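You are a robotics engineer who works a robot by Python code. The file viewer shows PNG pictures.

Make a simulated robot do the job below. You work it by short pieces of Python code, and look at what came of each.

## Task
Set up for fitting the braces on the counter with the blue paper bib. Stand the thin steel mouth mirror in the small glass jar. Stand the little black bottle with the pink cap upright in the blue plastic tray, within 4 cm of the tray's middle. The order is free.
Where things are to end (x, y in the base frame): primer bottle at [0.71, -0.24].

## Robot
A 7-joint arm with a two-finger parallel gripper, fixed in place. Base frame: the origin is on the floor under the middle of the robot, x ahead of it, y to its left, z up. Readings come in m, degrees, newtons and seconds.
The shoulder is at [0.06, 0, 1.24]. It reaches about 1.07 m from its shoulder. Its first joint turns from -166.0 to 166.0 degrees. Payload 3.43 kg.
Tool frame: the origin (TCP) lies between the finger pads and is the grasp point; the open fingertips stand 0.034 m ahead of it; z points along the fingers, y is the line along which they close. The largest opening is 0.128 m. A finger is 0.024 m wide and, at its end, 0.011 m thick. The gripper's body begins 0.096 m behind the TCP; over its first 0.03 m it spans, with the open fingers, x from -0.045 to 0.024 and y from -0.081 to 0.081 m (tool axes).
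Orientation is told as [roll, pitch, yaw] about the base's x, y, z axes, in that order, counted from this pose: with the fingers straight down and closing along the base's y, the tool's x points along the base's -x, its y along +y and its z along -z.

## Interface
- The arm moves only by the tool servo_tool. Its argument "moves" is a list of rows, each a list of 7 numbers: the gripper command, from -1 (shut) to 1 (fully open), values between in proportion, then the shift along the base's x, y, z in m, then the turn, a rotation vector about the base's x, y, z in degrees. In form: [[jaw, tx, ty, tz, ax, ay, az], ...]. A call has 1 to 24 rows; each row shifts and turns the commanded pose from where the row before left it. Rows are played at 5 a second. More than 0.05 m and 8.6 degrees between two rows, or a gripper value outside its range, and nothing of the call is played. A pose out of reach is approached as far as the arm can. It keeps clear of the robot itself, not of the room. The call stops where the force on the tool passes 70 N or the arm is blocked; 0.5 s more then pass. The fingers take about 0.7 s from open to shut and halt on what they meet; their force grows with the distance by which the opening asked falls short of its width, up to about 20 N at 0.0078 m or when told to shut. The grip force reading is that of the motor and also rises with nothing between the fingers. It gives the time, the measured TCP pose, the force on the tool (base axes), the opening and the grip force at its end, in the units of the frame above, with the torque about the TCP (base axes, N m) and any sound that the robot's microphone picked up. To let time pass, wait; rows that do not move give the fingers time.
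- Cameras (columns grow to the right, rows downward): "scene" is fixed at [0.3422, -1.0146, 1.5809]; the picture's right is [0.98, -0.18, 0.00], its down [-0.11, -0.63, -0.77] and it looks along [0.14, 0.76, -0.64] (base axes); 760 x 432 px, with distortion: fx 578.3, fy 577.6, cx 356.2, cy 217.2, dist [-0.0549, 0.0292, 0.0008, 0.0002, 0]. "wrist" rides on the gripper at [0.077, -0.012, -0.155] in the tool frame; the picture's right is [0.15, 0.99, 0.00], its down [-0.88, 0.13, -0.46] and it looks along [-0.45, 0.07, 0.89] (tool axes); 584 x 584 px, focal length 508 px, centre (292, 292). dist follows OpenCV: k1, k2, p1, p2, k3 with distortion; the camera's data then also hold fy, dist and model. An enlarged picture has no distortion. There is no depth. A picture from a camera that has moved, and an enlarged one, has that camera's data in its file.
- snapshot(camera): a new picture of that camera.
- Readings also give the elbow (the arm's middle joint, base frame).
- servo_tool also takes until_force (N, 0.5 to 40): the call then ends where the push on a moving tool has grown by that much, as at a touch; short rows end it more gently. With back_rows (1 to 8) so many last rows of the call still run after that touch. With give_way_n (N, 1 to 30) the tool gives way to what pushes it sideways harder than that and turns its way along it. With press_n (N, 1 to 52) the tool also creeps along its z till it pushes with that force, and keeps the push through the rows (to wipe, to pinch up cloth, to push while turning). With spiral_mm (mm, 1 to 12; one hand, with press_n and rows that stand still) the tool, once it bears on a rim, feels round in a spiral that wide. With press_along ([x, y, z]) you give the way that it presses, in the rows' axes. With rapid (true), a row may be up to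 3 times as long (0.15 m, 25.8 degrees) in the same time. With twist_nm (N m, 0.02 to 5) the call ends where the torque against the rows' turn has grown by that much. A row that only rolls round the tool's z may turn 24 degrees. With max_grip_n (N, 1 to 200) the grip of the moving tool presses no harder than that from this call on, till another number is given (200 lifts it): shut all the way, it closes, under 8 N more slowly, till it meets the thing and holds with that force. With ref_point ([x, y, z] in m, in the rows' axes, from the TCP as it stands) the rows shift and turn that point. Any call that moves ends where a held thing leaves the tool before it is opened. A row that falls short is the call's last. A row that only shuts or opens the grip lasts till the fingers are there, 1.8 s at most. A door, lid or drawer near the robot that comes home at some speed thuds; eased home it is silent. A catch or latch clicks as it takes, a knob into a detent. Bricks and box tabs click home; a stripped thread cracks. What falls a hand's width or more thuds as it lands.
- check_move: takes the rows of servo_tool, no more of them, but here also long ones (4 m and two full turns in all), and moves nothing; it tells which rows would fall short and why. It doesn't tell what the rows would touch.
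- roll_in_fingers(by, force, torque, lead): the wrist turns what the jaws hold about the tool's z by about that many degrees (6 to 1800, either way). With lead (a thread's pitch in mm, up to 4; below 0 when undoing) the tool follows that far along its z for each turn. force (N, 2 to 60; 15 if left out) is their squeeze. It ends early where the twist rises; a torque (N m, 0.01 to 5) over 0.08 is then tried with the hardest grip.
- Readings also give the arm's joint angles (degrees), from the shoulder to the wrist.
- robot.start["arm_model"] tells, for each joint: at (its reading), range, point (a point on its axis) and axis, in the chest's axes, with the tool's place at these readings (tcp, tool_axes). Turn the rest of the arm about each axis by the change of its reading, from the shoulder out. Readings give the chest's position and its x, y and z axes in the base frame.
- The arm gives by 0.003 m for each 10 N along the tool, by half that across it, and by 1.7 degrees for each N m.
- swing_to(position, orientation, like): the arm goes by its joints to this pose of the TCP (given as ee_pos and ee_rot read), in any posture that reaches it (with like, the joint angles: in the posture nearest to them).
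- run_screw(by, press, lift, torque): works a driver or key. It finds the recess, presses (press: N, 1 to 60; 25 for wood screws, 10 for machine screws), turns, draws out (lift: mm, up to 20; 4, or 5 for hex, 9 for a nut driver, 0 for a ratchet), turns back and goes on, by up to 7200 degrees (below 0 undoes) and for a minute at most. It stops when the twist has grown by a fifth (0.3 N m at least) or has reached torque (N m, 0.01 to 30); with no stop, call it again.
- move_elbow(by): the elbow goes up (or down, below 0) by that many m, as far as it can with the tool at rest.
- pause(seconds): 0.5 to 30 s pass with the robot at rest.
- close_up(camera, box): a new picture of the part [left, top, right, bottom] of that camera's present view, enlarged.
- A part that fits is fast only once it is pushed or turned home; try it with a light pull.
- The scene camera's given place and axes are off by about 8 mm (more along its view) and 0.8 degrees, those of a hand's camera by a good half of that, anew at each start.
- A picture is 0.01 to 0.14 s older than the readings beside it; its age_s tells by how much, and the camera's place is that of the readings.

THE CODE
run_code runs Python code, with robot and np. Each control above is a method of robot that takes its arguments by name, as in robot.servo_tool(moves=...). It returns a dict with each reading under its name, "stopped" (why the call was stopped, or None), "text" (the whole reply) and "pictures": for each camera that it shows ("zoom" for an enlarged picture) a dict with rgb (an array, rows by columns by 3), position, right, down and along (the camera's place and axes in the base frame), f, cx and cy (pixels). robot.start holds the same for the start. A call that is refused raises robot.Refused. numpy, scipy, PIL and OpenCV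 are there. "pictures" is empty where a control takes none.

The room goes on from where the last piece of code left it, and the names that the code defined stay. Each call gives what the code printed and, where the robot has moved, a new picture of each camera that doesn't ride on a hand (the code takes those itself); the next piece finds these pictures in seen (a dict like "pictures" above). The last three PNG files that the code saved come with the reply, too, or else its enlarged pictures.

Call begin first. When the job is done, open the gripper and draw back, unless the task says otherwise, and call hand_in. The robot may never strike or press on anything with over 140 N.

Request:
begin()

```text
The code runs in /workdir/runs/start0.
clock: 0.0
ee_pos: [0.223, -0.5537, 1.2154]
ee_rot: [0.0, -0.1, -0.1]
ft_force: [-0.5, -0.2, -0.3]
wrist_torque: [-0.02, 0.0, 0.0]
gripper_width: 0.1279
gripper_force: 0.0
joint angles: [27.6, 106.5, 76.0, 93.9, 72.2, 102.2, 54.5]
elbow: [0.4073, -0.2283, 1.3729]
chest position: [0.0596, -0.001, 1.2389]
chest axes: [[1.0, -0.0002, 0.0001], [0.0002, 1.0, 0.0001], [-0.0001, -0.0001, 1.0]]
at 0 s; pictures: scene
```

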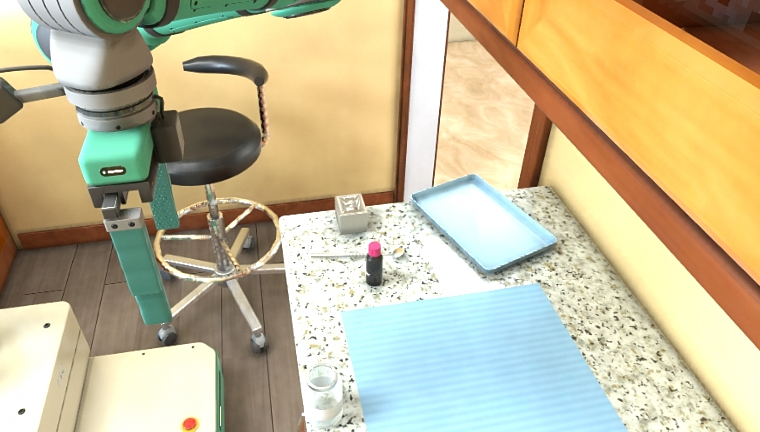

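```python
from PIL import Image
import json
print({k:(v if k!='pictures' else None) for k,v in robot.start.items()})
def save(p,name):
    Image.fromarray(np.asarray(p['rgb']).astype(np.uint8)).save(name)
r=robot.snapshot(camera='wrist'); save(r['pictures']['wrist'],'w0.png')
print({k:v for k,v in r['pictures']['wrist'].items() if k!='rgb'})
print({k:v for k,v in robot.start['pictures']['scene'].items() if k!='rgb'})
r=robot.close_up(camera='scene',box=[290,180,450,300]); save(r['pictures']['zoom'],'z0.png')
r=robot.close_up(camera='scene',box=[270,340,390,432]); save(r['pictures']['zoom'],'z1.png')
```

```text
{'stopped': None, 'text': 'clock: 0.0\nee_pos: [0.223, -0.5537, 1.2154]\nee_rot: [0.0, -0.1, -0.1]\nft_force: [-0.5, -0.2, -0.3]\nwrist_torque: [-0.02, 0.0, 0.0]\ngripper_width: 0.1279\ngripper_force: 0.0\njoint angles: [27.6, 106.5, 76.0, 93.9, 72.2, 102.2, 54.5]\nelbow: [0.4073, -0.2283, 1.3729]\nchest position: [0.0596, -0.001, 1.2389]\nchest axes: [[1.0, -0.0002, 0.0001], [0.0002, 1.0, 0.0001], [-0.0001, -0.0001, 1.0]]', 'clock': 0.0, 'ee_pos': [0.223, -0.5537, 1.2154], 'ee_rot': [0.0, -0.1, -0.1], 'ft_force': [-0.5, -0.2, -0.3], 'wrist_torque': [-0.02, 0.0, 0.0], 'gripper_width': 0.1279, 'gripper_force': 0.0, 'joint angles': [27.6, 106.5, 76.0, 93.9, 72.2, 102.2, 54.5], 'elbow': [0.4073, -0.2283, 1.3729], 'chest position': [0.0596, -0.001, 1.2389], 'chest axes': [[1.0, -0.0002, 0.0001], [0.0002, 1.0, 0.0001], [-0.0001, -0.0001, 1.0]], 'pictures': None, 'arm_model': {'at': [27.61, 106.53, 76.03, 93.89, 72.24, 102.19, 54.55], 'range': [[-164.0, 164.0], [-84.0, 124.0], [-147.0, 147.0], [2.0, 147.0], [-164.0, 164.0], [-115.0, 115.0], [-172.0, 172.0]], 'point': [[0.0001, 0.0001, 0.1002], [0.0001, 0.0001, 0.0002], [0.1109, -0.0578, 0.0372], [0.3486, -0.2266, 0.1332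], [0.3116, -0.345, 0.1714], [0.163, -0.5536, 0.2269], [0.1631, -0.5537, 0.1569]], 'axis': [[-0.0001, -0.0001, -1.0], [-0.4635, -0.8861, 0.0001], [0.8495, -0.4443, 0.2845], [0.1327, -0.3419, -0.9303], [-0.5671, -0.796, 0.2116], [0.8146, -0.58, 0.0014], [0.0009, -0.0012, -1.0]], 'slides': [False, False, False, False, False, False, False], 'tcp': [0.1632, -0.5539, -0.0241], 'tool_axes': [[-1.0, 0.0, -0.0009], [0.0, 1.0, -0.0012], [0.0009, -0.0012, -1.0]]}}
{'position': array([ 0.1445, -0.5659,  1.3709]), 'right': array([-1.464e-01,  9.892e-01, -9.000e-04]), 'down': array([0.8804, 0.1307, 0.4559]), 'along': array([ 0.4512,  0.0659, -0.89  ]), 'f': 507.8, 'cx': 292.0, 'cy': 292.0, 'age_s': 0.026}
{'position': array([ 0.3422, -1.0146,  1.5809]), 'right': array([ 0.9838, -0.1793,  0.    ]), 'down': array([-0.1139, -0.6251, -0.7721]), 'along': array([ 0.1385,  0.7596, -0.6354]), 'f': 578.3, 'cx': 356.2, 'cy': 217.2, 'fy': 577.6, 'dist': array([-0.0549,  0.0292,  0.0008,  0.0002,  0.    ]), 'model': 'radial', 'age_s': 0.052}
at 0 s; pictures: w0.png, z0.png, z1.png
```

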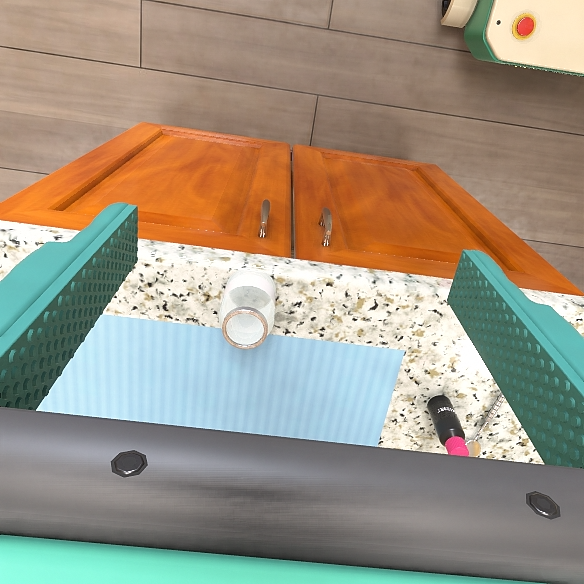

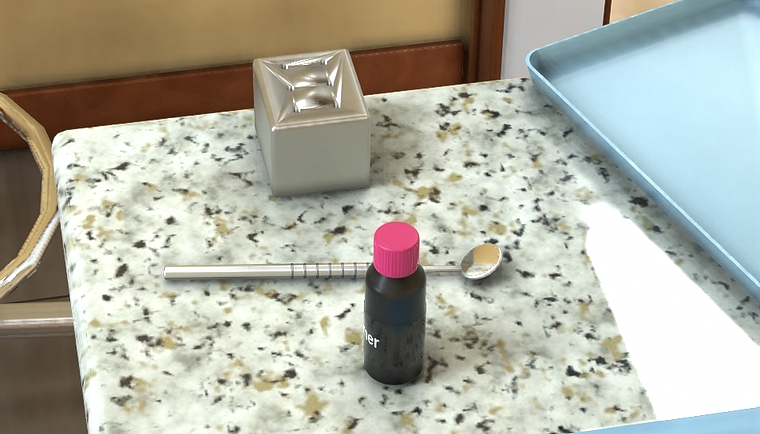

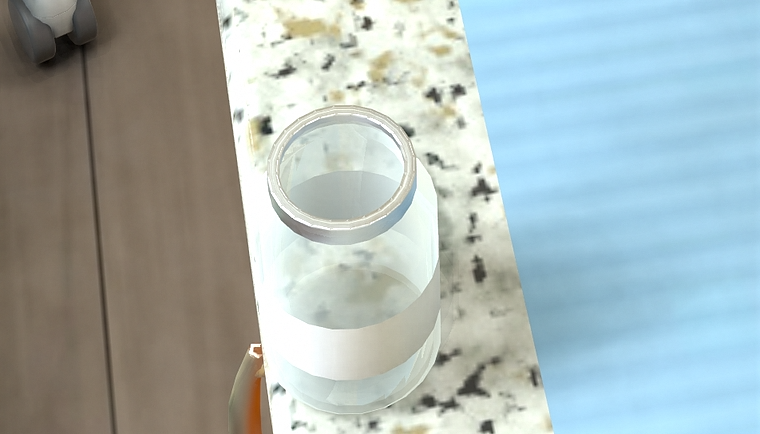

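```python
import cv2
from scipy.spatial.transform import Rotation as Rot
def ray(p,u,v):
    fy=p.get('fy',p['f'])
    if 'dist' in p and p['dist'] is not None:
        K=np.array([[p['f'],0,p['cx']],[0,fy,p['cy']],[0,0,1]])
        x,y=cv2.undistortPoints(np.array([[[u,v]]],float),K,np.array(p['dist'],float))[0,0]
    else:
        x,y=(u-p['cx'])/p['f'],(v-p['cy'])/fy
    d=np.array(p['along'])+x*np.array(p['right'])+y*np.array(p['down'])
    return np.array(p['position'],float),d/np.linalg.norm(d)
def tri(*obs):
    A=np.zeros((3,3));b=np.zeros(3);R=[]
    for p,u,v in obs:
        o,d=ray(p,u,v);M=np.eye(3)-np.outer(d,d);A+=M;b+=M@o;R.append((o,M))
    X=np.linalg.solve(A,b)
    return X.round(4),[round(float(np.linalg.norm(M@(X-o))),4) for o,M in R]
def onz(p,u,v,z):
    o,d=ray(p,u,v);return (o+d*(z-o[2])/d[2]).round(4)
def proj(p,X):
    d=np.array(X)-p['position'];z=d@p['along']
    x,y=d@p['right']/z,d@p['down']/z
    if 'dist' in p:
        k1,k2,p1,p2,k3=p['dist'];r2=x*x+y*y;s=1+k1*r2+k2*r2*r2+k3*r2**3
        x,y=x*s+2*p1*x*y+p2*(r2+2*x*x),y*s+p1*(r2+2*y*y)+2*p2*x*y
    return np.array([p['cx']+p['f']*x,p['cy']+p.get('fy',p['f'])*y]).round(1)
S0=robot.start['pictures']['scene']
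W0=robot.snapshot(camera='wrist')['pictures']['wrist']
print('jar top',tri((S0,324,376.5),(W0,245,328)))
print('bib corner',tri((S0,341.5,312),(W0,405.5,351)))
print('bottle cap',tri((S0,373.5,245),(W0,459,450)))
for n,(u,v) in dict(mh=(324.5,254.5),mhead=(398,252),bot=(374,281),box=(353,228),t1=(412,196),t2=(474,175),t3=(557,240),t4=(487,273),c1=(281,217),c2=(548,186),jar=(326,415)).items():
    print(n,onz(S0,u,v,0.89))
```

```text
jar top (array([ 0.3852, -0.5776,  0.9677]), [0.0073, 0.0073])
bib corner (array([ 0.4359, -0.3994,  0.8857]), [0.0111, 0.0111])
bottle cap (array([ 0.4954, -0.345 ,  0.9712]), [0.01, 0.01])
mh [ 0.42   -0.2796  0.89  ]
mhead [ 0.5476 -0.2963  0.89  ]
bot [ 0.4919 -0.3579  0.89  ]
box [ 0.4814 -0.2184  0.89  ]
t1 [ 0.6127 -0.1436  0.89  ]
t2 [ 0.7573 -0.0969  0.89  ]
t3 [ 0.8377 -0.3173  0.89  ]
t4 [ 0.6833 -0.3741  0.89  ]
c1 [ 0.3536 -0.1627  0.89  ]
c2 [ 0.8928 -0.1602  0.89  ]
jar [ 0.3787 -0.5901  0.89  ]
at 0 s; pictures: none, as the robot has not moved
```

```python
R0=np.diag([-1.,1,-1])
def Rof(rpy): return Rot.from_euler('xyz',rpy,degrees=True).as_matrix()@R0
def rpyof(R): return Rot.from_matrix(R@R0.T).as_euler('xyz',degrees=True)
last=dict(robot.start); JAW=1.0
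def st(r):
    global last
    if 'ee_pos' in r: last=r
    print('t',r.get('clock'),'pos',r.get('ee_pos'),'rot',r.get('ee_rot'),'F',r.get('ft_force'),'w',r.get('gripper_width'),'gf',r.get('gripper_force'),'q',r.get('joint angles'),'elb',r.get('elbow'),'STOP' if r.get('stopped') else '',r.get('stopped') or '')
    for l in r['text'].split('\n'):
        if not l.startswith(('clock','ee_','ft_','wrist_t','gripper_','joint ang','elbow','chest')): print('   >',l)
    return r
def rows_to(pos,R=None,jaw=None,step=0.03,astep=6,frm=None):
    p0=np.array(last['ee_pos']) if frm is None else np.array(frm[0]);Rc=Rof(last['ee_rot']) if frm is None else frm[1]
    d=np.array(pos,float)-p0
    rv=np.zeros(3) if R is None else Rot.from_matrix(R@Rc.T).as_rotvec(degrees=True)
    n=int(max(1,np.ceil(np.linalg.norm(d)/step),np.ceil(np.linalg.norm(rv)/astep)))
    j=JAW if jaw is None else jaw
    return [[float(j),*map(float,d/n),*map(float,rv/n)] for _ in range(n)]
def go(pos,R=None,jaw=None,step=0.03,astep=6,**kw):
    global JAW
    if jaw is not None: JAW=jaw
    rows=rows_to(pos,R,jaw,step,astep)
    for i in range(0,len(rows),24):
        r=robot.servo_tool(moves=rows[i:i+24],**kw)
        if r['stopped']: break
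    return st(r)
AM=robot.start['arm_model'];CH=np.array(robot.start['chest position'])
def fk(q):
    T=np.eye(4);pts=[]
    for i in range(7):
        p=np.array(AM['point'][i]);a=np.array(AM['axis'][i]);a=a/np.linalg.norm(a)
        pts.append(T[:3,:3]@p+T[:3,3]+CH)
        Ri=Rot.from_rotvec(a*np.radians(q[i]-AM['at'][i])).as_matrix()
        Ti=np.eye(4);Ti[:3,:3]=Ri;Ti[:3,3]=p-Ri@p;T=T@Ti
    tcp=T[:3,:3]@np.array(AM['tcp'])+T[:3,3]+CH
    return np.array(pts),tcp,T[:3,:3]@np.array(AM['tool_axes']).T
W={}
def wr(name):
    p=robot.snapshot(camera='wrist')['pictures']['wrist'];W[name]=p;save(p,name+'.png');return p
def zoom(cam,box,name):
    p=robot.close_up(camera=cam,box=[int(b) for b in box])['pictures']['zoom'];W[name]=p;save(p,name+'.png');return p
print(robot.check_move(moves=rows_to([0.36,-0.55,1.15],Rof([0,0,0]),step=1))['text'])
go([0.36,-0.55,1.15],Rof([0,0,0]));wr('w1')
print(robot.check_move(moves=rows_to([0.36,-0.33,1.15],Rof([0,0,0]),step=1))['text'])
```

```text
every row is in reach
t 1.7 pos [0.3595, -0.5502, 1.1494] rot [0.1, 0.0, -0.1] F [-0.1, -0.3, 0.4] w 0.1279 gf 0.0 q [19.5, 100.7, 80.4, 88.1, 79.4, 99.8, 70.6] elb [0.449, -0.1805, 1.3278]  
   > joints allow a turn about the tool's z of: [100.0, -240.0]
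every row is in reach
at 2 s; pictures: scene, w1.png
```

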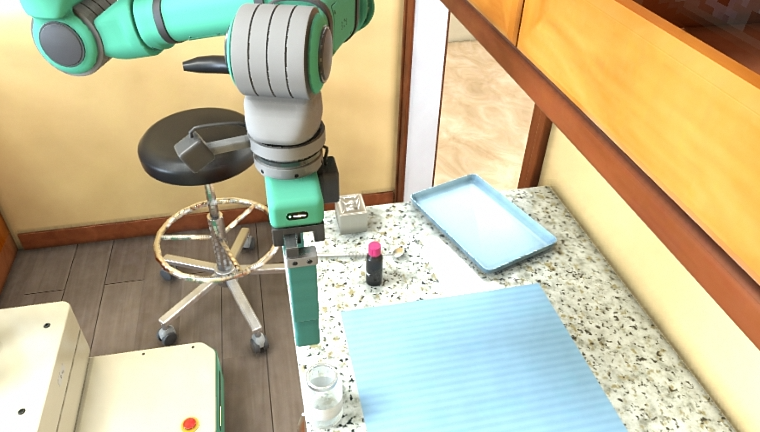

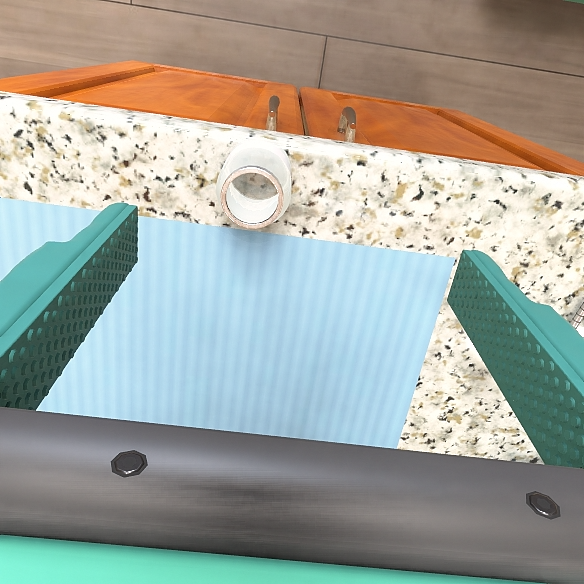

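```python
zoom('wrist',[195,120,315,240],'w1z')
go([0.38,-0.33,1.13],Rof([0,0,0]));wr('w2')
```

```text
t 3.8 pos [0.3801, -0.3314, 1.1293] rot [-0.1, -0.1, -0.1] F [0.8, 0.5, -0.1] w 0.1279 gf 0.1 q [-10.5, 100.4, 76.4, 120.3, 74.2, 96.1, 68.1] elb [0.4864, 0.0387, 1.329]  
   > joints allow a turn about the tool's z of: [100.0, -140.0]
at 4 s; pictures: scene, w1z.png, w2.png
```

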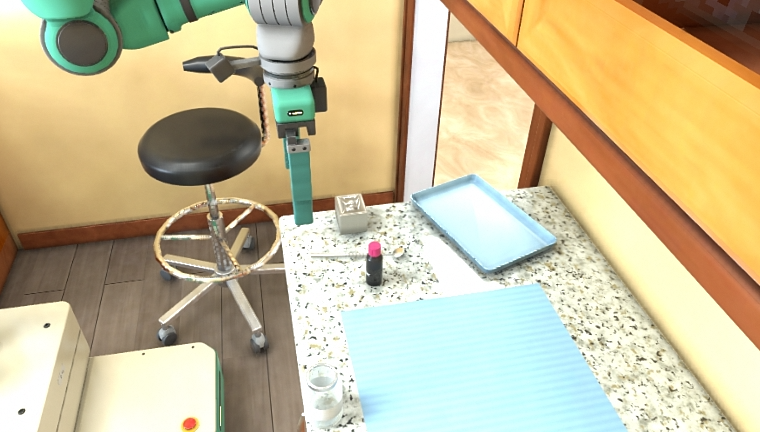

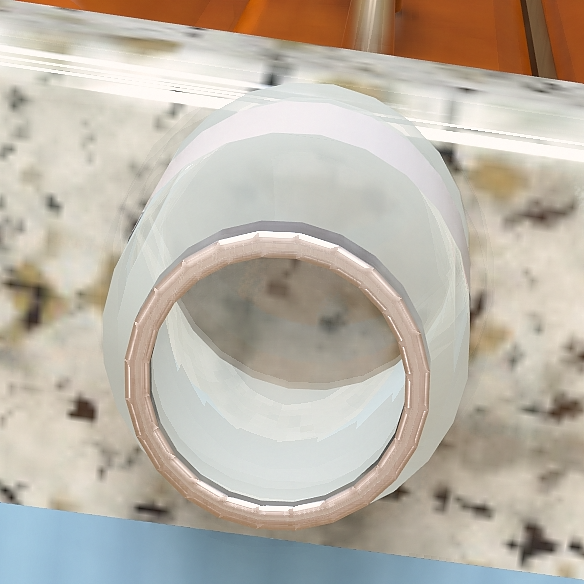

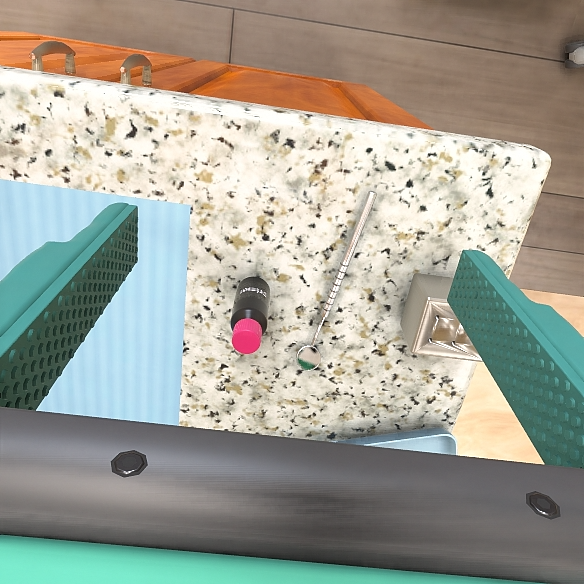

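```python
zoom('wrist',[200,180,400,380],'w2z')
print('bib corner',tri((W0,405.5,351),(W['w1'],455,257.5),(W['w2'],190.5,204)))
print('jar',tri((W0,245,328),(W['w1z'],278,378)))
tp=[0.42,-0.30,1.10];Rt=Rof([0,-40,0])
print(robot.check_move(moves=rows_to(tp,Rt,step=1,astep=100))['text'])
go(tp,Rt);wr('w3')
```

```text
bib corner (array([ 0.4281, -0.4025,  0.9148]), [0.0012, 0.0012, 0.0007])
jar (array([ 0.3775, -0.5734,  0.9918]), [0.0002, 0.0002])
every row is in reach
t 5.6 pos [0.4201, -0.3005, 1.1017] rot [-0.2, -39.9, 0.4] F [-1.2, -0.1, 0.1] w 0.1279 gf 0.1 q [-7.3, 110.7, 91.0, 139.3, 106.9, 100.5, 48.1] elb [0.4686, 0.0094, 1.393]  
   > joints allow a turn about the tool's z of: [70.0, -220.0]
at 6 s; pictures: scene, w2z.png, w3.png
```

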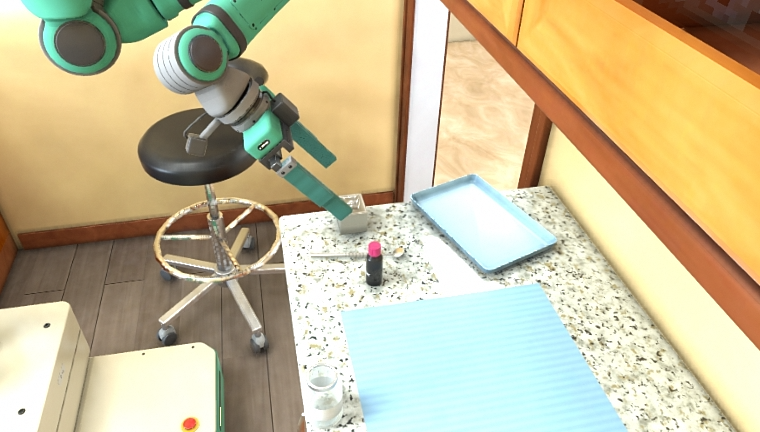

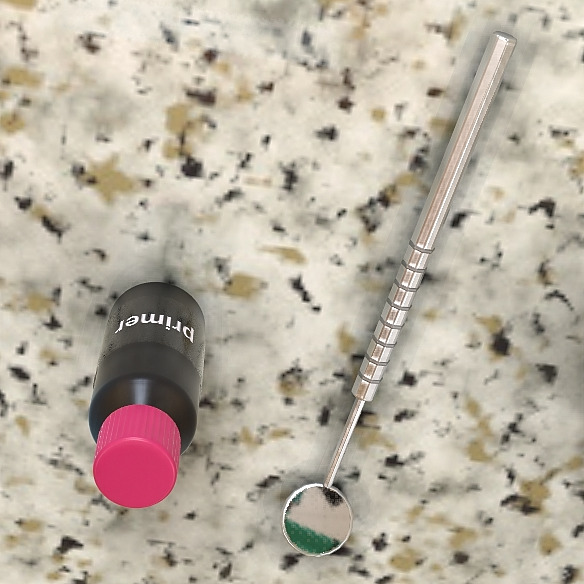

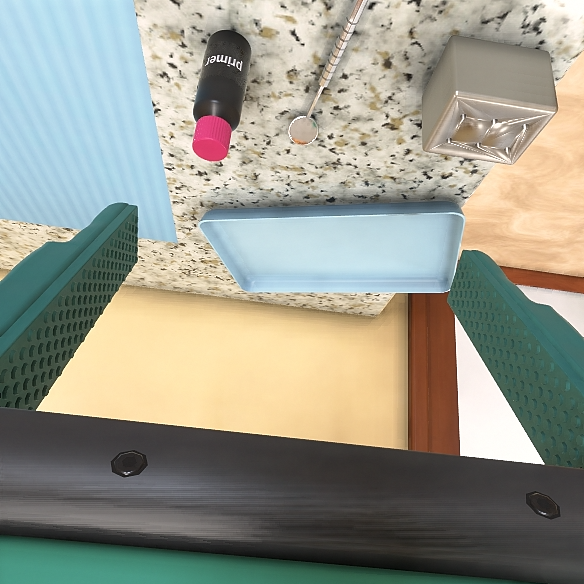

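```python
zoom('wrist',[170,0,370,200],'w3z')
zoom('wrist',[185,110,475,400],'w3t')
print('cap top',tri((W['w2z'],135.5,471),(W['w3'],210.5,148.5)))
print('mirror head',tri((W['w2z'],317.5,520),(W['w3'],303,130)))
for z in (0.905,0.91,0.915):
    print(z,'handle end',onz(W['w2z'],506,36,z+.003),'neck',onz(W['w2z'],362,398,z+.003),'head',onz(W['w2z'],317.5,520,z+.006))
    print(' tray',[onz(W['w3'],u,v,z+0.02) for u,v in [(199,221),(465,211),(449,292),(243,292)]])
    print(' tray scene',[onz(S0,u,v,z+0.02) for u,v in [(487,273),(411,195),(474,174),(558,240)]])
    print(' wall',onz(W['w3'],377,317,z),onz(W['w3'],130,287,z))
```

```text
cap top (array([ 0.4947, -0.3473,  0.9908]), [0.0002, 0.0002])
mirror head (array([ 0.5502, -0.2934,  0.9195]), [0.0005, 0.0005])
0.905 handle end [ 0.4017 -0.2673  0.908 ] neck [ 0.5137 -0.2854  0.908 ] head [ 0.556  -0.2918  0.911 ]
 tray [array([ 0.6917, -0.375 ,  0.925 ]), array([ 0.6105, -0.1462,  0.925 ]), array([ 0.7707, -0.094 ,  0.925 ]), array([ 0.8529, -0.3279,  0.925 ])]
 tray scene [array([ 0.666 , -0.4065,  0.925 ]), array([ 0.5979, -0.1844,  0.925 ]), array([ 0.7374, -0.1402,  0.925 ]), array([ 0.8143, -0.3529,  0.925 ])]
 wall [ 0.9263 -0.1357  0.905 ] [ 0.9383 -0.4878  0.905 ]
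0.91 handle end [ 0.4004 -0.2683  0.913 ] neck [ 0.5109 -0.2862  0.913 ] head [ 0.5526 -0.2925  0.916 ]
 tray [array([ 0.6829, -0.3737,  0.93  ]), array([ 0.6034, -0.1496,  0.93  ]), array([ 0.7603, -0.0984,  0.93  ]), array([ 0.8408, -0.3276,  0.93  ])]
 tray scene [array([ 0.6636, -0.4112,  0.93  ]), array([ 0.596 , -0.1907,  0.93  ]), array([ 0.7344, -0.1468,  0.93  ]), array([ 0.8107, -0.3579,  0.93  ])]
 wall [ 0.9138 -0.139   0.91  ] [ 0.9256 -0.4845  0.91  ]
0.915 handle end [ 0.3991 -0.2693  0.918 ] neck [ 0.5081 -0.2869  0.918 ] head [ 0.5493 -0.2931  0.921 ]
 tray [array([ 0.6742, -0.3724,  0.935 ]), array([ 0.5963, -0.1529,  0.935 ]), array([ 0.75  , -0.1028,  0.935 ]), array([ 0.8288, -0.3273,  0.935 ])]
 tray scene [array([ 0.6611, -0.4158,  0.935 ]), array([ 0.594 , -0.1971,  0.935 ]), array([ 0.7314, -0.1535,  0.935 ]), array([ 0.8071, -0.363 ,  0.935 ])]
 wall [ 0.9013 -0.1423  0.915 ] [ 0.9129 -0.4812  0.915 ]
at 6 s; pictures: w3z.png, w3t.png
```

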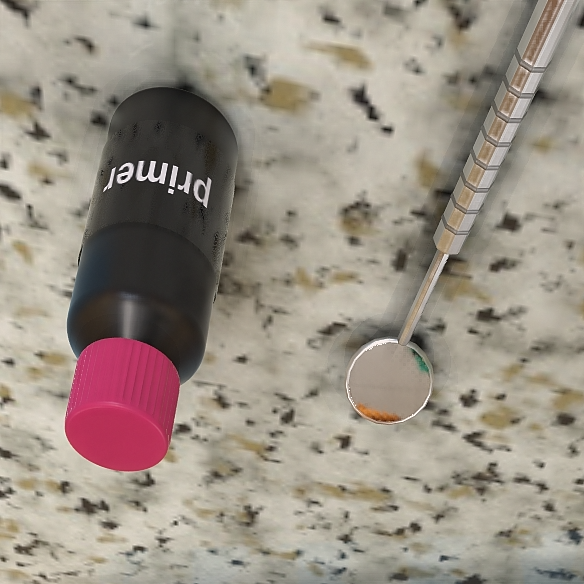

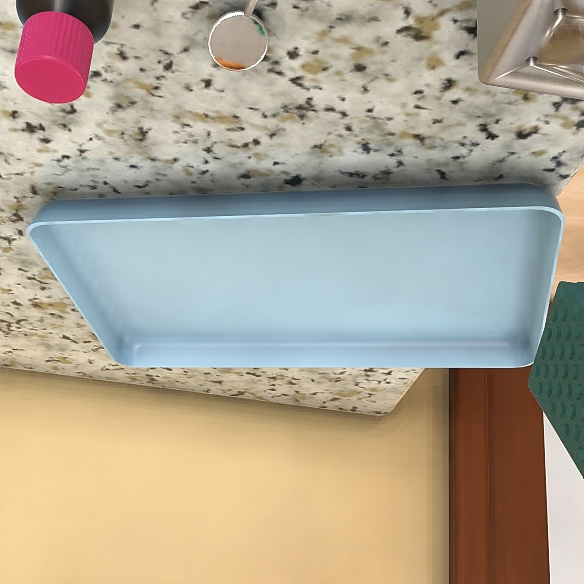

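```python
tp=[0.40,-0.55,1.17];Rt=Rof([0,-88,-15])
print(robot.check_move(moves=rows_to(tp,Rt,step=0.1,astep=20))['text'])
go([0.40,-0.55,1.12],Rof([0,-40,-15]));wr('w4')
go(tp,Rt);wr('w5')
```

```text
every row is in reach
t 8.6 pos [0.3987, -0.5498, 1.1182] rot [0.1, -39.7, -15.0] F [0.4, -0.2, 0.1] w 0.1279 gf 0.0 q [19.9, 108.5, 95.8, 108.6, 110.7, 94.4, 66.8] elb [0.435, -0.1797, 1.3722]  
   > joints allow a turn about the tool's z of: [100.0, -250.0]
t 10.9 pos [0.4001, -0.5494, 1.1726] rot [3.3, -88.3, -18.7] F [-0.7, 0.6, 0.4] w 0.1279 gf 0.2 q [34.6, 116.1, 121.6, 117.5, 142.6, 115.4, 45.5] elb [0.3689, -0.2551, 1.413]  
   > joints allow a turn about the tool's z of: [10.0, -210.0]
at 11 s; pictures: scene, w4.png, w5.png
```

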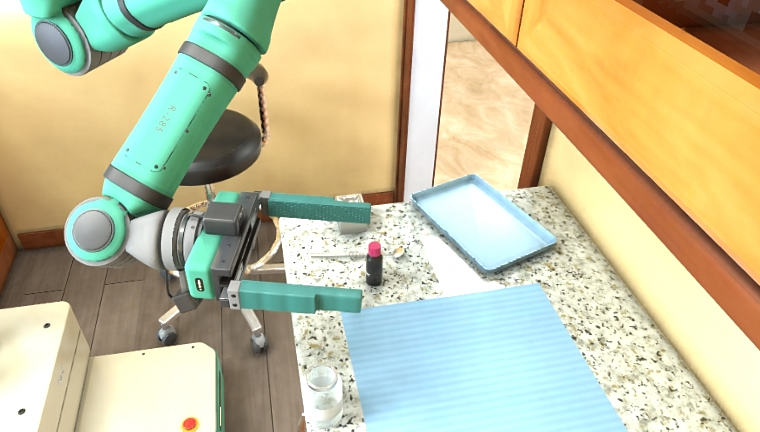

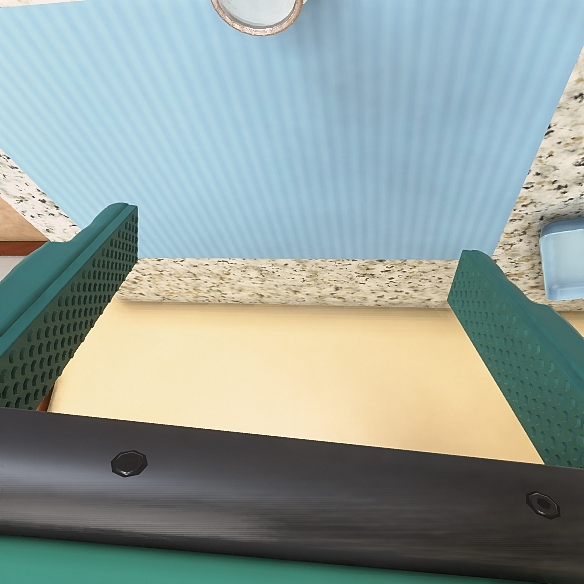

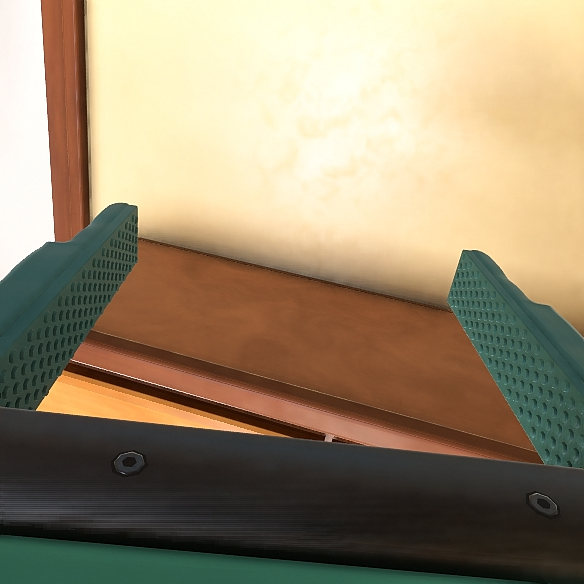

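```python
def onx(p,u,v,x):
    o,d=ray(p,u,v);return (o+d*(x-o[0])/d[0]).round(4)
p=W['w5']
print(onx(p,140,238,0.91),onx(p,450,308,0.91))
for z in(1.31,1.33,1.35): print(onz(p,85,341,z),onz(p,490,454,z),onz(S0,440,0,z),onz(S0,759,350,z))
go([0.40,-0.55,1.12],Rof([0,-30,-15]))
go([0.40,-0.52,1.08],Rof([0,0,-40]));wr('w6')
go([0.42,-0.38,1.08],Rof([0,0,40]));wr('w7')
```

```text
[ 0.91   -0.9002  1.3907] [ 0.91   -0.4301  1.3833]
[ 0.5209 -0.7202  1.31  ] [ 0.5245 -0.4319  1.31  ] [ 0.5998 -0.2466  1.31  ] [ 0.6115 -0.8535  1.31  ]
[ 0.5471 -0.7392  1.33  ] [ 0.551  -0.4236  1.33  ] [ 0.5808 -0.3033  1.33  ] [ 0.5916 -0.8654  1.33  ]
[ 0.5733 -0.7582  1.35  ] [ 0.5775 -0.4153  1.35  ] [ 0.5617 -0.36    1.35  ] [ 0.5718 -0.8773  1.35  ]
t 13.4 pos [0.401, -0.5487, 1.1183] rot [-0.1, -29.8, -14.8] F [0.6, -1.1, 0.1] w 0.1279 gf 0.1 q [17.9, 107.1, 92.1, 104.0, 102.5, 92.5, 73.2] elb [0.4441, -0.1658, 1.3678]  
   > joints allow a turn about the tool's z of: [100.0, -250.0]
t 15.8 pos [0.3999, -0.5203, 1.0802] rot [0.3, -0.3, -40.2] F [0.5, 0.8, -0.3] w 0.1279 gf 0.0 q [13.5, 98.5, 86.9, 92.3, 81.7, 93.0, 114.0] elb [0.4677, -0.1393, 1.3084]  
   > joints allow a turn about the tool's z of: [50.0, -290.0]
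t 19.2 pos [0.4213, -0.3797, 1.0801] rot [-0.1, 0.4, 40.1] F [-0.1, 0.5, -0.2] w 0.1279 gf 0.0 q [-6.0, 102.2, 86.9, 111.2, 77.3, 88.0, 34.5] elb [0.4853, 0.0013, 1.3366]  
   > joints allow a turn about the tool's z of: [140.0, -160.0]
at 19 s; pictures: scene, w6.png, w7.png
```

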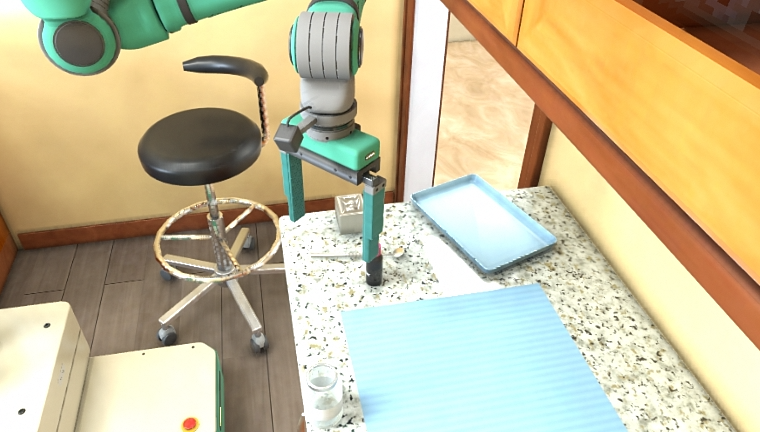

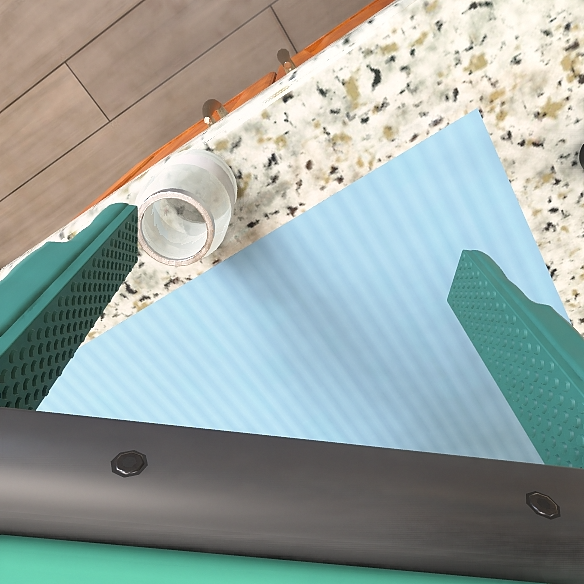

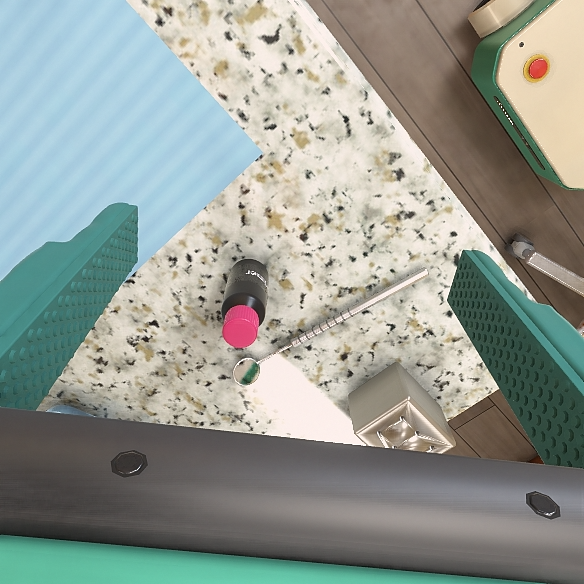

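```python
from scipy.optimize import least_squares
W['w0']=W0
names=['w0','w1','w2','w3','w4','w6','w7']
ZC=0.913
# rectify each on the counter plane, match patches
def rect(p,z,x0=0.36,x1=0.66,y0=-0.72,y1=-0.16,res=0.0005):
    xs=np.arange(x0,x1,res);ys=np.arange(y0,y1,res)
    X,Y=np.meshgrid(xs,ys,indexing='ij');P=np.stack([X,Y,np.full_like(X,z)],-1)-p['position']
    zz=P@p['along'];u=p['cx']+p['f']*(P@p['right'])/zz;v=p['cy']+p['f']*(P@p['down'])/zz
    im=cv2.remap(np.asarray(p['rgb']).astype(np.uint8),(u).astype(np.float32),(v).astype(np.float32),cv2.INTER_CUBIC)
    return im,u,v
mask=np.zeros((584,584),np.uint8);mask[:]=255
cv2.fillPoly(mask,[np.array([(0,260),(110,195),(145,200),(145,270),(50,405),(535,455),(440,300),(460,243),(490,248),(584,320),(584,584),(0,584)])],0)
sift=cv2.SIFT_create(4000);F={}
for n in names:
    im,u,v=rect(W[n],ZC);m=cv2.remap(mask,u.astype(np.float32),v.astype(np.float32),cv2.INTER_NEAREST)
    m=cv2.erode(m,np.ones((15,15),np.uint8))
    k,d=sift.detectAndCompute(cv2.cvtColor(im,cv2.COLOR_RGB2GRAY),m)
    pts=np.array([kk.pt for kk in k]);
    X=np.stack([0.36+pts[:,1]*.0005,-0.72+pts[:,0]*.0005,np.full(len(pts),ZC)],1)
    P=X-W[n]['position'];zz=P@W[n]['along']
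    uv=np.stack([292+W[n]['f']*(P@W[n]['right'])/zz,292+W[n]['f']*(P@W[n]['down'])/zz],1)
    F[n]=(X,uv,d)
M=[]
for i,a in enumerate(names):
    for b in names[i+1:]:
        ms=[m for m,n2 in cv2.BFMatcher().knnMatch(F[a][2],F[b][2],k=2) if m.distance<0.7*n2.distance and np.linalg.norm(F[a][0][m.queryIdx]-F[b][0][m.trainIdx])<0.015]
        if len(ms)<8: continue
        D=np.array([F[a][0][m.queryIdx]-F[b][0][m.trainIdx] for m in ms]);md=np.median(D,0);ok=np.linalg.norm(D-md,axis=1)<0.002
        print(a,b,ok.sum(),md.round(4))
        M.append((a,b,np.array([F[a][1][m.queryIdx] for m in ms])[ok],np.array([F[b][1][m.trainIdx] for m in ms])[ok]))
def corr(p,c):
    B=np.stack([p['right'],p['down'],p['along']],1);q=dict(p)
    B2=B@Rot.from_rotvec(c[3:6]).as_matrix();q['position']=p['position']+B@c[:3]
    q['right'],q['down'],q['along']=B2.T;return q
def planepts(p,uv,z):
    d=p['along']+np.outer((uv[:,0]-p['cx'])/p['f'],p['right'])+np.outer((uv[:,1]-p['cy'])/p['f'],p['down'])
    return p['position']+d*((z-p['position'][2])/d[:,2])[:,None]
def res(c):
    out=[]
    for a,b,ua,ub in M:
        out.append(((planepts(corr(W[a],c),ua,c[6])-planepts(corr(W[b],c),ub,c[6]))[:,:2]).ravel()/0.0005/np.sqrt(max(1,len(ua)/15)))
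    out.append(c[:3]/0.004);out.append(c[3:6]/0.008)
    return np.concatenate(out)
s=least_squares(res,np.r_[np.zeros(6),ZC],loss='soft_l1',x_scale=0.001)
CAL=s.x;print(CAL.round(4),np.degrees(CAL[3:6]).round(2),np.sqrt(np.mean(s.fun**2)),np.sqrt(np.diag(np.linalg.inv(s.jac.T@s.jac))).round(4))
```

```text
w0 w1 466 [0.0001 0.0006 0.    ]
w0 w2 358 [-0.0019  0.0011  0.    ]
w0 w3 73 [-0.0008  0.0019  0.    ]
w0 w6 380 [0.0008 0.004  0.    ]
w0 w7 274 [ 0.0038 -0.0008  0.    ]
w1 w2 563 [-0.0019  0.0003  0.    ]
w1 w3 186 [-0.0019  0.0018  0.    ]
w1 w4 85 [-0.      0.0037  0.    ]
w1 w6 386 [0.0007 0.0032 0.    ]
w1 w7 475 [ 0.0037 -0.0017  0.    ]
w2 w3 751 [0.0002 0.0002 0.    ]
w2 w4 80 [0.0018 0.0026 0.    ]
w2 w6 425 [0.0028 0.0031 0.    ]
w2 w7 1011 [ 0.0056 -0.0021  0.    ]
w3 w4 111 [0.002  0.0013 0.    ]
w3 w6 86 [0.003  0.0025 0.    ]
w3 w7 418 [ 0.0051 -0.0028  0.    ]
w4 w6 24 [0.0023 0.0005 0.    ]
w4 w7 43 [ 0.0041 -0.0052  0.    ]
w6 w7 337 [ 0.0027 -0.0053  0.    ]
[-4.400e-03  2.000e-04 -1.500e-03  1.190e-02  3.100e-03  8.500e-03
  9.117e-01] [0.68 0.18 0.49] 0.3595462715589614 [0.0001 0.0001 0.0001 0.0003 0.0003 0.0002 0.0001]
at 19 s; pictures: none, as the robot has not moved
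```

```python
ZC=CAL[6]
def C(n): return corr(W[n],CAL)
zoom('wrist',[210,215,440,445],'w7z')
print('cap top',tri((C('w2z'),135.5,471),(C('w3z'),116,433),(C('w7'),238.5,332.5)))
print('mirror head',tri((C('w2z'),317.5,520),(C('w3z'),389,381),(C('w7'),246,372)))
print('handle end',tri((C('w2z'),506,36),(C('w7'),427.5,271.5)))
print('neck',tri((C('w2z'),362,398),(C('w3z'),446,250)))
print('jar',tri((C('w0'),245,328),(C('w1z'),278,378),(C('w6'),176,228)))
print('bib corner',tri((C('w0'),405.5,351),(C('w1'),455,257.5),(C('w2'),190.5,204),(C('w6'),480,109),(C('w7'),263,153)))
print(' tray',np.array([onz(C('w3'),u,v,ZC+0.02) for u,v in [(199,221),(465,211),(449,292),(243,292)]]))
print('jar rim',onz(C('w1z'),125,385,0.989),onz(C('w1z'),151,385,0.989),onz(C('w1z'),405,385,0.989),onz(C('w1z'),431,385,0.989))
print('bottle',onz(C('w2z'),89,415,0.965),onz(C('w2z'),198,425,0.965),'cap',onz(C('w2z'),93,468,0.988),onz(C('w2z'),178,474,0.988))
print('handle',onz(C('w2z'),495,35,0.915),onz(C('w2z'),517,42,0.915))
# fingertips in tool frame
p=C('w7');Rw=Rof(last['ee_rot']);tp=np.array(last['ee_pos'])
for u,v in [(137,206),(138,262),(463,250),(447,301)]:
    o,d=ray(p,u,v);o=Rw.T@(o-tp);d=Rw.T@d
    y=-0.064 if u<292 else 0.064
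    print('tip',(o+d*(0.034-o[2])/d[2]).round(4),(o+d*(y-o[1])/d[1]).round(4))
```

```text
cap top (array([ 0.4901, -0.3511,  0.99  ]), [0.0007, 0.0003, 0.0004])
mirror head (array([ 0.5439, -0.297 ,  0.9197]), [0.0009, 0.0004, 0.0006])
handle end (array([ 0.3938, -0.2733,  0.9207]), [0.0007, 0.0007])
neck (array([ 0.5057, -0.29  ,  0.9139]), [0.0004, 0.0004])
jar (array([ 0.3737, -0.5772,  0.9891]), [0.0002, 0.0007, 0.0004])
bib corner (array([ 0.4239, -0.4058,  0.9139]), [0.0007, 0.0007, 0.0003, 0.0009, 0.0004])
 tray [[ 0.668  -0.3754  0.9317]
 [ 0.5947 -0.1552  0.9317]
 [ 0.7461 -0.1064  0.9317]
 [ 0.8181 -0.3307  0.9317]]
jar rim [ 0.3781 -0.5969  0.989 ] [ 0.3777 -0.5935  0.989 ] [ 0.3731 -0.5606  0.989 ] [ 0.3726 -0.5572  0.989 ]
bottle [ 0.492  -0.3647  0.965 ] [ 0.4911 -0.3375  0.965 ] cap [ 0.4927 -0.3613  0.988 ] [ 0.4916 -0.3413  0.988 ]
handle [ 0.396  -0.2747  0.915 ] [ 0.397  -0.2687  0.915 ]
tip [ 0.0138 -0.0646  0.034 ] [ 0.0145 -0.064   0.0318]
tip [-0.0099 -0.064   0.034 ] [-0.0099 -0.064   0.034 ]
tip [0.0135 0.0661 0.034 ] [0.0152 0.064  0.029 ]
tip [-0.0101  0.0661  0.034 ] [-0.0078  0.064   0.0291]
at 19 s; pictures: w7z.png
```

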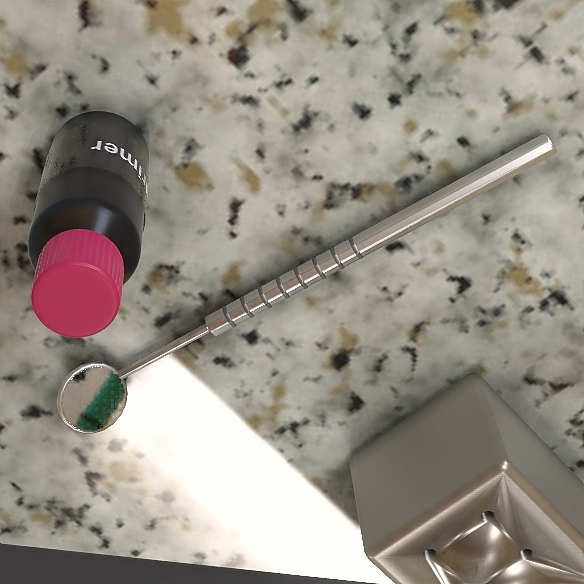

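```python
B=np.array([0.4905,-0.351,0.950]);Rb=Rof([0,-45,0]);zb=Rb[:,2]
G=B-0.015*zb
pre=G-0.075*zb
print(G,pre)
go([0.42,-0.36,1.07],Rof([0,-20,0]),jaw=0.1)
go(pre,Rb);wr('w8')
print(proj(C('w8'),[0.4901,-0.351,0.99]),proj(C('w8'),B))
```

```text
[ 0.4798934 -0.351      0.9606066] [ 0.42686039 -0.351       1.01363961]
t 21.9 pos [0.4188, -0.3613, 1.0702] rot [0.1, -20.3, -0.1] F [0.0, 0.0, 0.3] w 0.0707 gf 0.0 q [-4.5, 107.3, 91.5, 124.3, 94.0, 89.1, 60.0] elb [0.4773, -0.0068, 1.3645]  
   > joints allow a turn about the tool's z of: [110.0, -230.0]
t 23.4 pos [0.4256, -0.3517, 1.0135] rot [-0.3, -45.1, 0.3] F [-1.1, -0.2, -0.4] w 0.0707 gf 0.0 q [6.0, 107.8, 109.3, 133.5, 119.4, 98.5, 38.6] elb [0.4693, -0.0828, 1.3609]  
   > joints allow a turn about the tool's z of: [70.0, -220.0]
[292.3 288.7] [300.  214.5]
at 23 s; pictures: scene, w8.png
```

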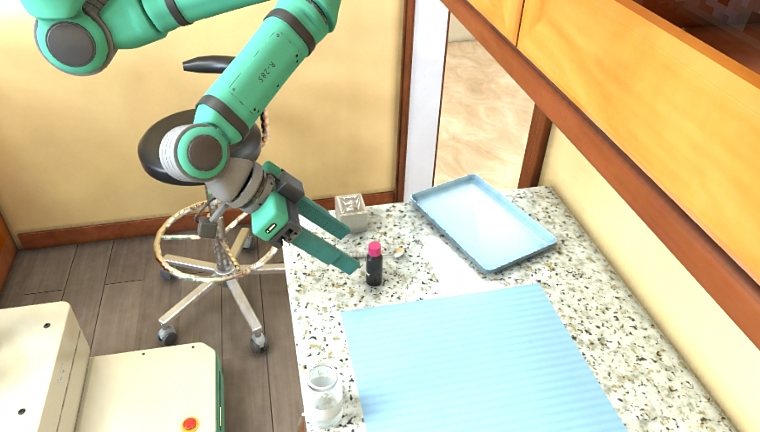

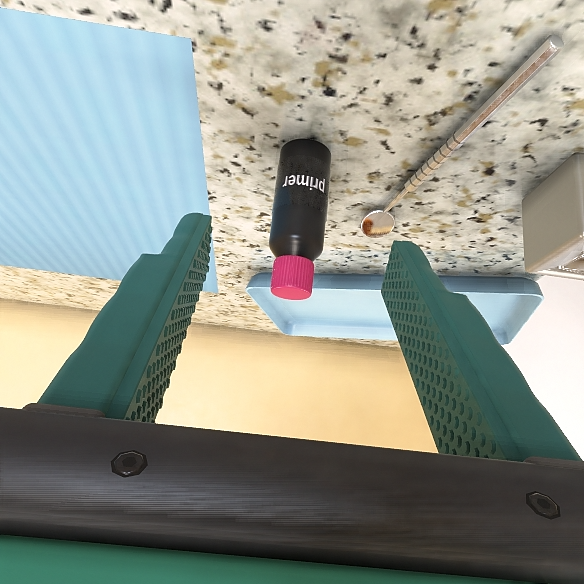

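```python
st(robot.move_elbow(by=-0.07))
go(G,Rb,step=0.012,until_force=6);wr('w9')
```

```text
t 24.2 pos [0.4257, -0.3513, 1.0138] rot [-0.4, -44.6, 0.3] F [0.4, 0.3, -0.1] w 0.0707 gf 0.1 q [3.1, 98.8, 103.1, 133.5, 123.5, 107.2, 44.3] elb [0.4903, -0.0647, 1.2964]  
t 27.7 pos [0.4818, -0.3501, 0.9596] rot [0.5, -45.2, -0.4] F [0.9, 0.5, -0.3] w 0.0707 gf 0.0 q [2.7, 101.7, 114.4, 127.2, 128.9, 94.9, 44.8] elb [0.4856, -0.0583, 1.3116]  
   > joints allow a turn about the tool's z of: [90.0, -240.0]
at 28 s; pictures: scene, w9.png
```

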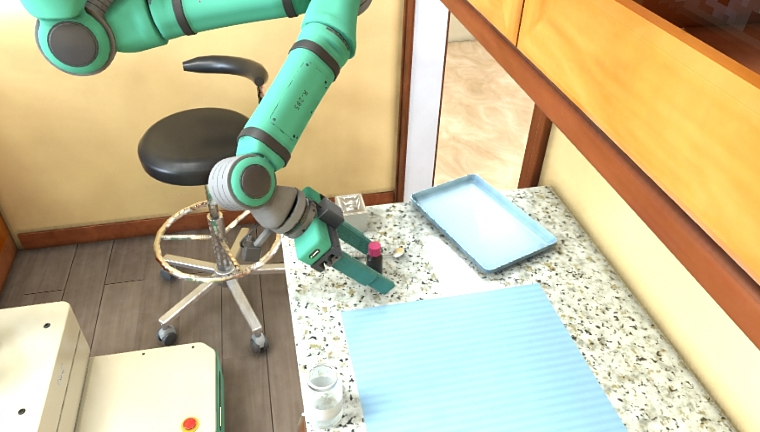

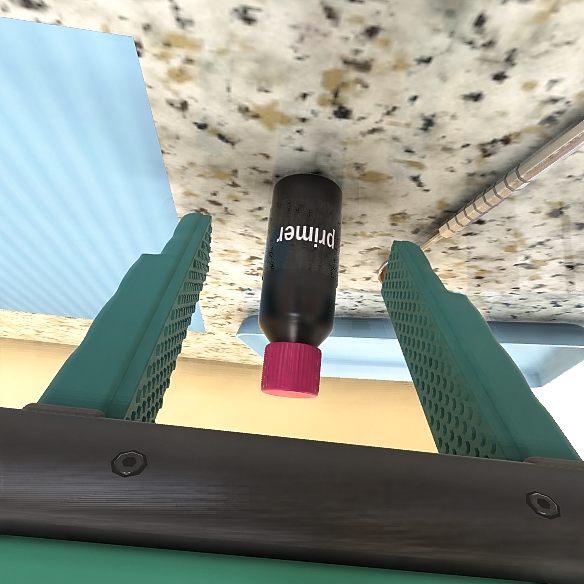

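```python
JAW=-1
st(robot.servo_tool(moves=[[-0.45,0,0,0,0,0,0]]*2))
st(robot.servo_tool(moves=[[-1,0,0,0,0,0,0]]*4,max_grip_n=12));wr('w10')
Gp=np.array(last['ee_pos']);Rg=Rof(last['ee_rot'])
go(Gp+[0,0,0.055],step=0.012);wr('w11')
```

```text
t 28.4 pos [0.4816, -0.35, 0.9597] rot [0.3, -45.4, -0.4] F [-0.3, -0.5, 0.1] w 0.0349 gf 0.1 q [2.8, 101.7, 114.5, 127.3, 129.1, 95.1, 44.5] elb [0.4884, -0.0595, 1.3107]  
   > mean force: [0.1, 0.08, -0.19]
   > joints allow a turn about the tool's z of: [90.0, -240.0]
t 29.8 pos [0.4814, -0.3501, 0.9595] rot [0.3, -45.4, -0.3] F [0.6, 0.6, 0.7] w 0.0262 gf 11.3 q [2.9, 101.6, 114.6, 127.3, 129.2, 95.1, 44.5] elb [0.4884, -0.0595, 1.3107]  
   > mean force: [0.11, -0.04, 0.47]
   > joints allow a turn about the tool's z of: [90.0, -240.0]
t 31.2 pos [0.48, -0.3493, 1.0158] rot [0.4, -45.4, -0.2] F [0.6, 0.5, -0.3] w 0.0262 gf 11.6 q [1.1, 106.6, 108.7, 128.9, 123.0, 95.5, 47.1] elb [0.4805, -0.0454, 1.3523]  
   > joints allow a turn about the tool's z of: [70.0, -230.0]
at 31 s; pictures: scene, w10.png, w11.png
```

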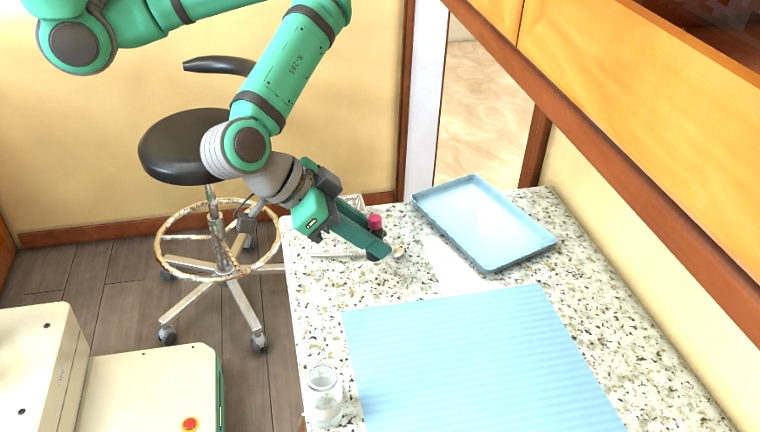

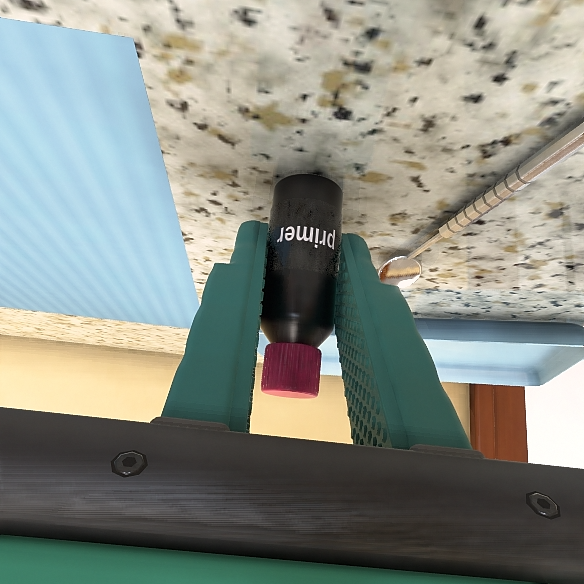

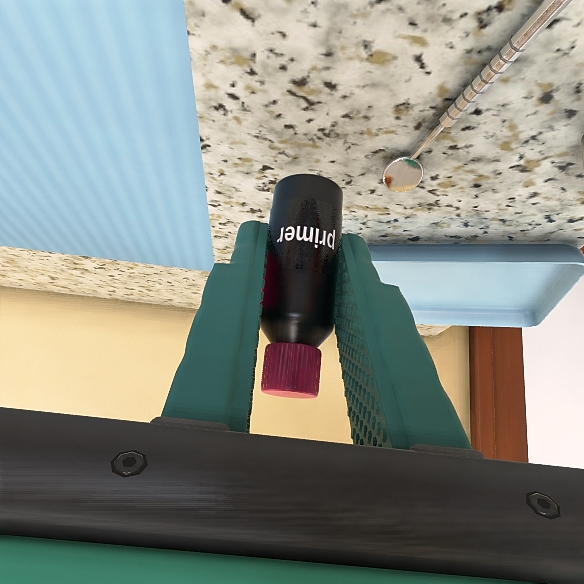

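```python
T=np.array([0.709,-0.2405,0])-np.r_[(B-Gp)[:2],0]
go([0.60,-0.31,1.012],Rg,step=0.02)
print(fk(last['joint angles'])[0].round(3))
go([T[0],T[1],1.005],Rg,step=0.02);wr('w12')
print(fk(last['joint angles'])[0].round(3))
```

```text
t 33.0 pos [0.6008, -0.3115, 1.0094] rot [0.4, -45.4, -0.1] F [-1.3, -0.4, -0.1] w 0.0262 gf 11.6 q [-9.5, 107.7, 111.4, 120.3, 127.9, 81.9, 60.1] elb [0.4779, 0.0316, 1.3564]  
   > joints allow a turn about the tool's z of: [50.0, -280.0]
[[ 6.000e-02 -1.000e-03  1.339e+00]
 [ 6.000e-02 -1.000e-03  1.239e+00]
 [ 1.820e-01  2.000e-02  1.279e+00]
 [ 4.790e-01  3.100e-02  1.357e+00]
 [ 4.870e-01 -8.800e-02  1.305e+00]
 [ 4.220e-01 -3.120e-01  1.186e+00]
 [ 4.720e-01 -3.120e-01  1.137e+00]]
t 34.8 pos [0.701, -0.2396, 1.0072] rot [0.5, -45.2, -0.8] F [-0.3, 0.6, -0.5] w 0.0262 gf 11.7 q [-19.4, 108.1, 113.5, 112.9, 130.5, 68.8, 71.3] elb [0.4669, 0.1032, 1.3613]  
   > joints allow a turn about the tool's z of: [50.0, -290.0]
[[ 6.000e-02 -1.000e-03  1.339e+00]
 [ 6.000e-02 -1.000e-03  1.239e+00]
 [ 1.770e-01  4.000e-02  1.280e+00]
 [ 4.660e-01  1.030e-01  1.359e+00]
 [ 5.110e-01 -7.000e-03  1.306e+00]
 [ 5.220e-01 -2.380e-01  1.183e+00]
 [ 5.710e-01 -2.380e-01  1.134e+00]]
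at 35 s; pictures: scene, w12.png
```

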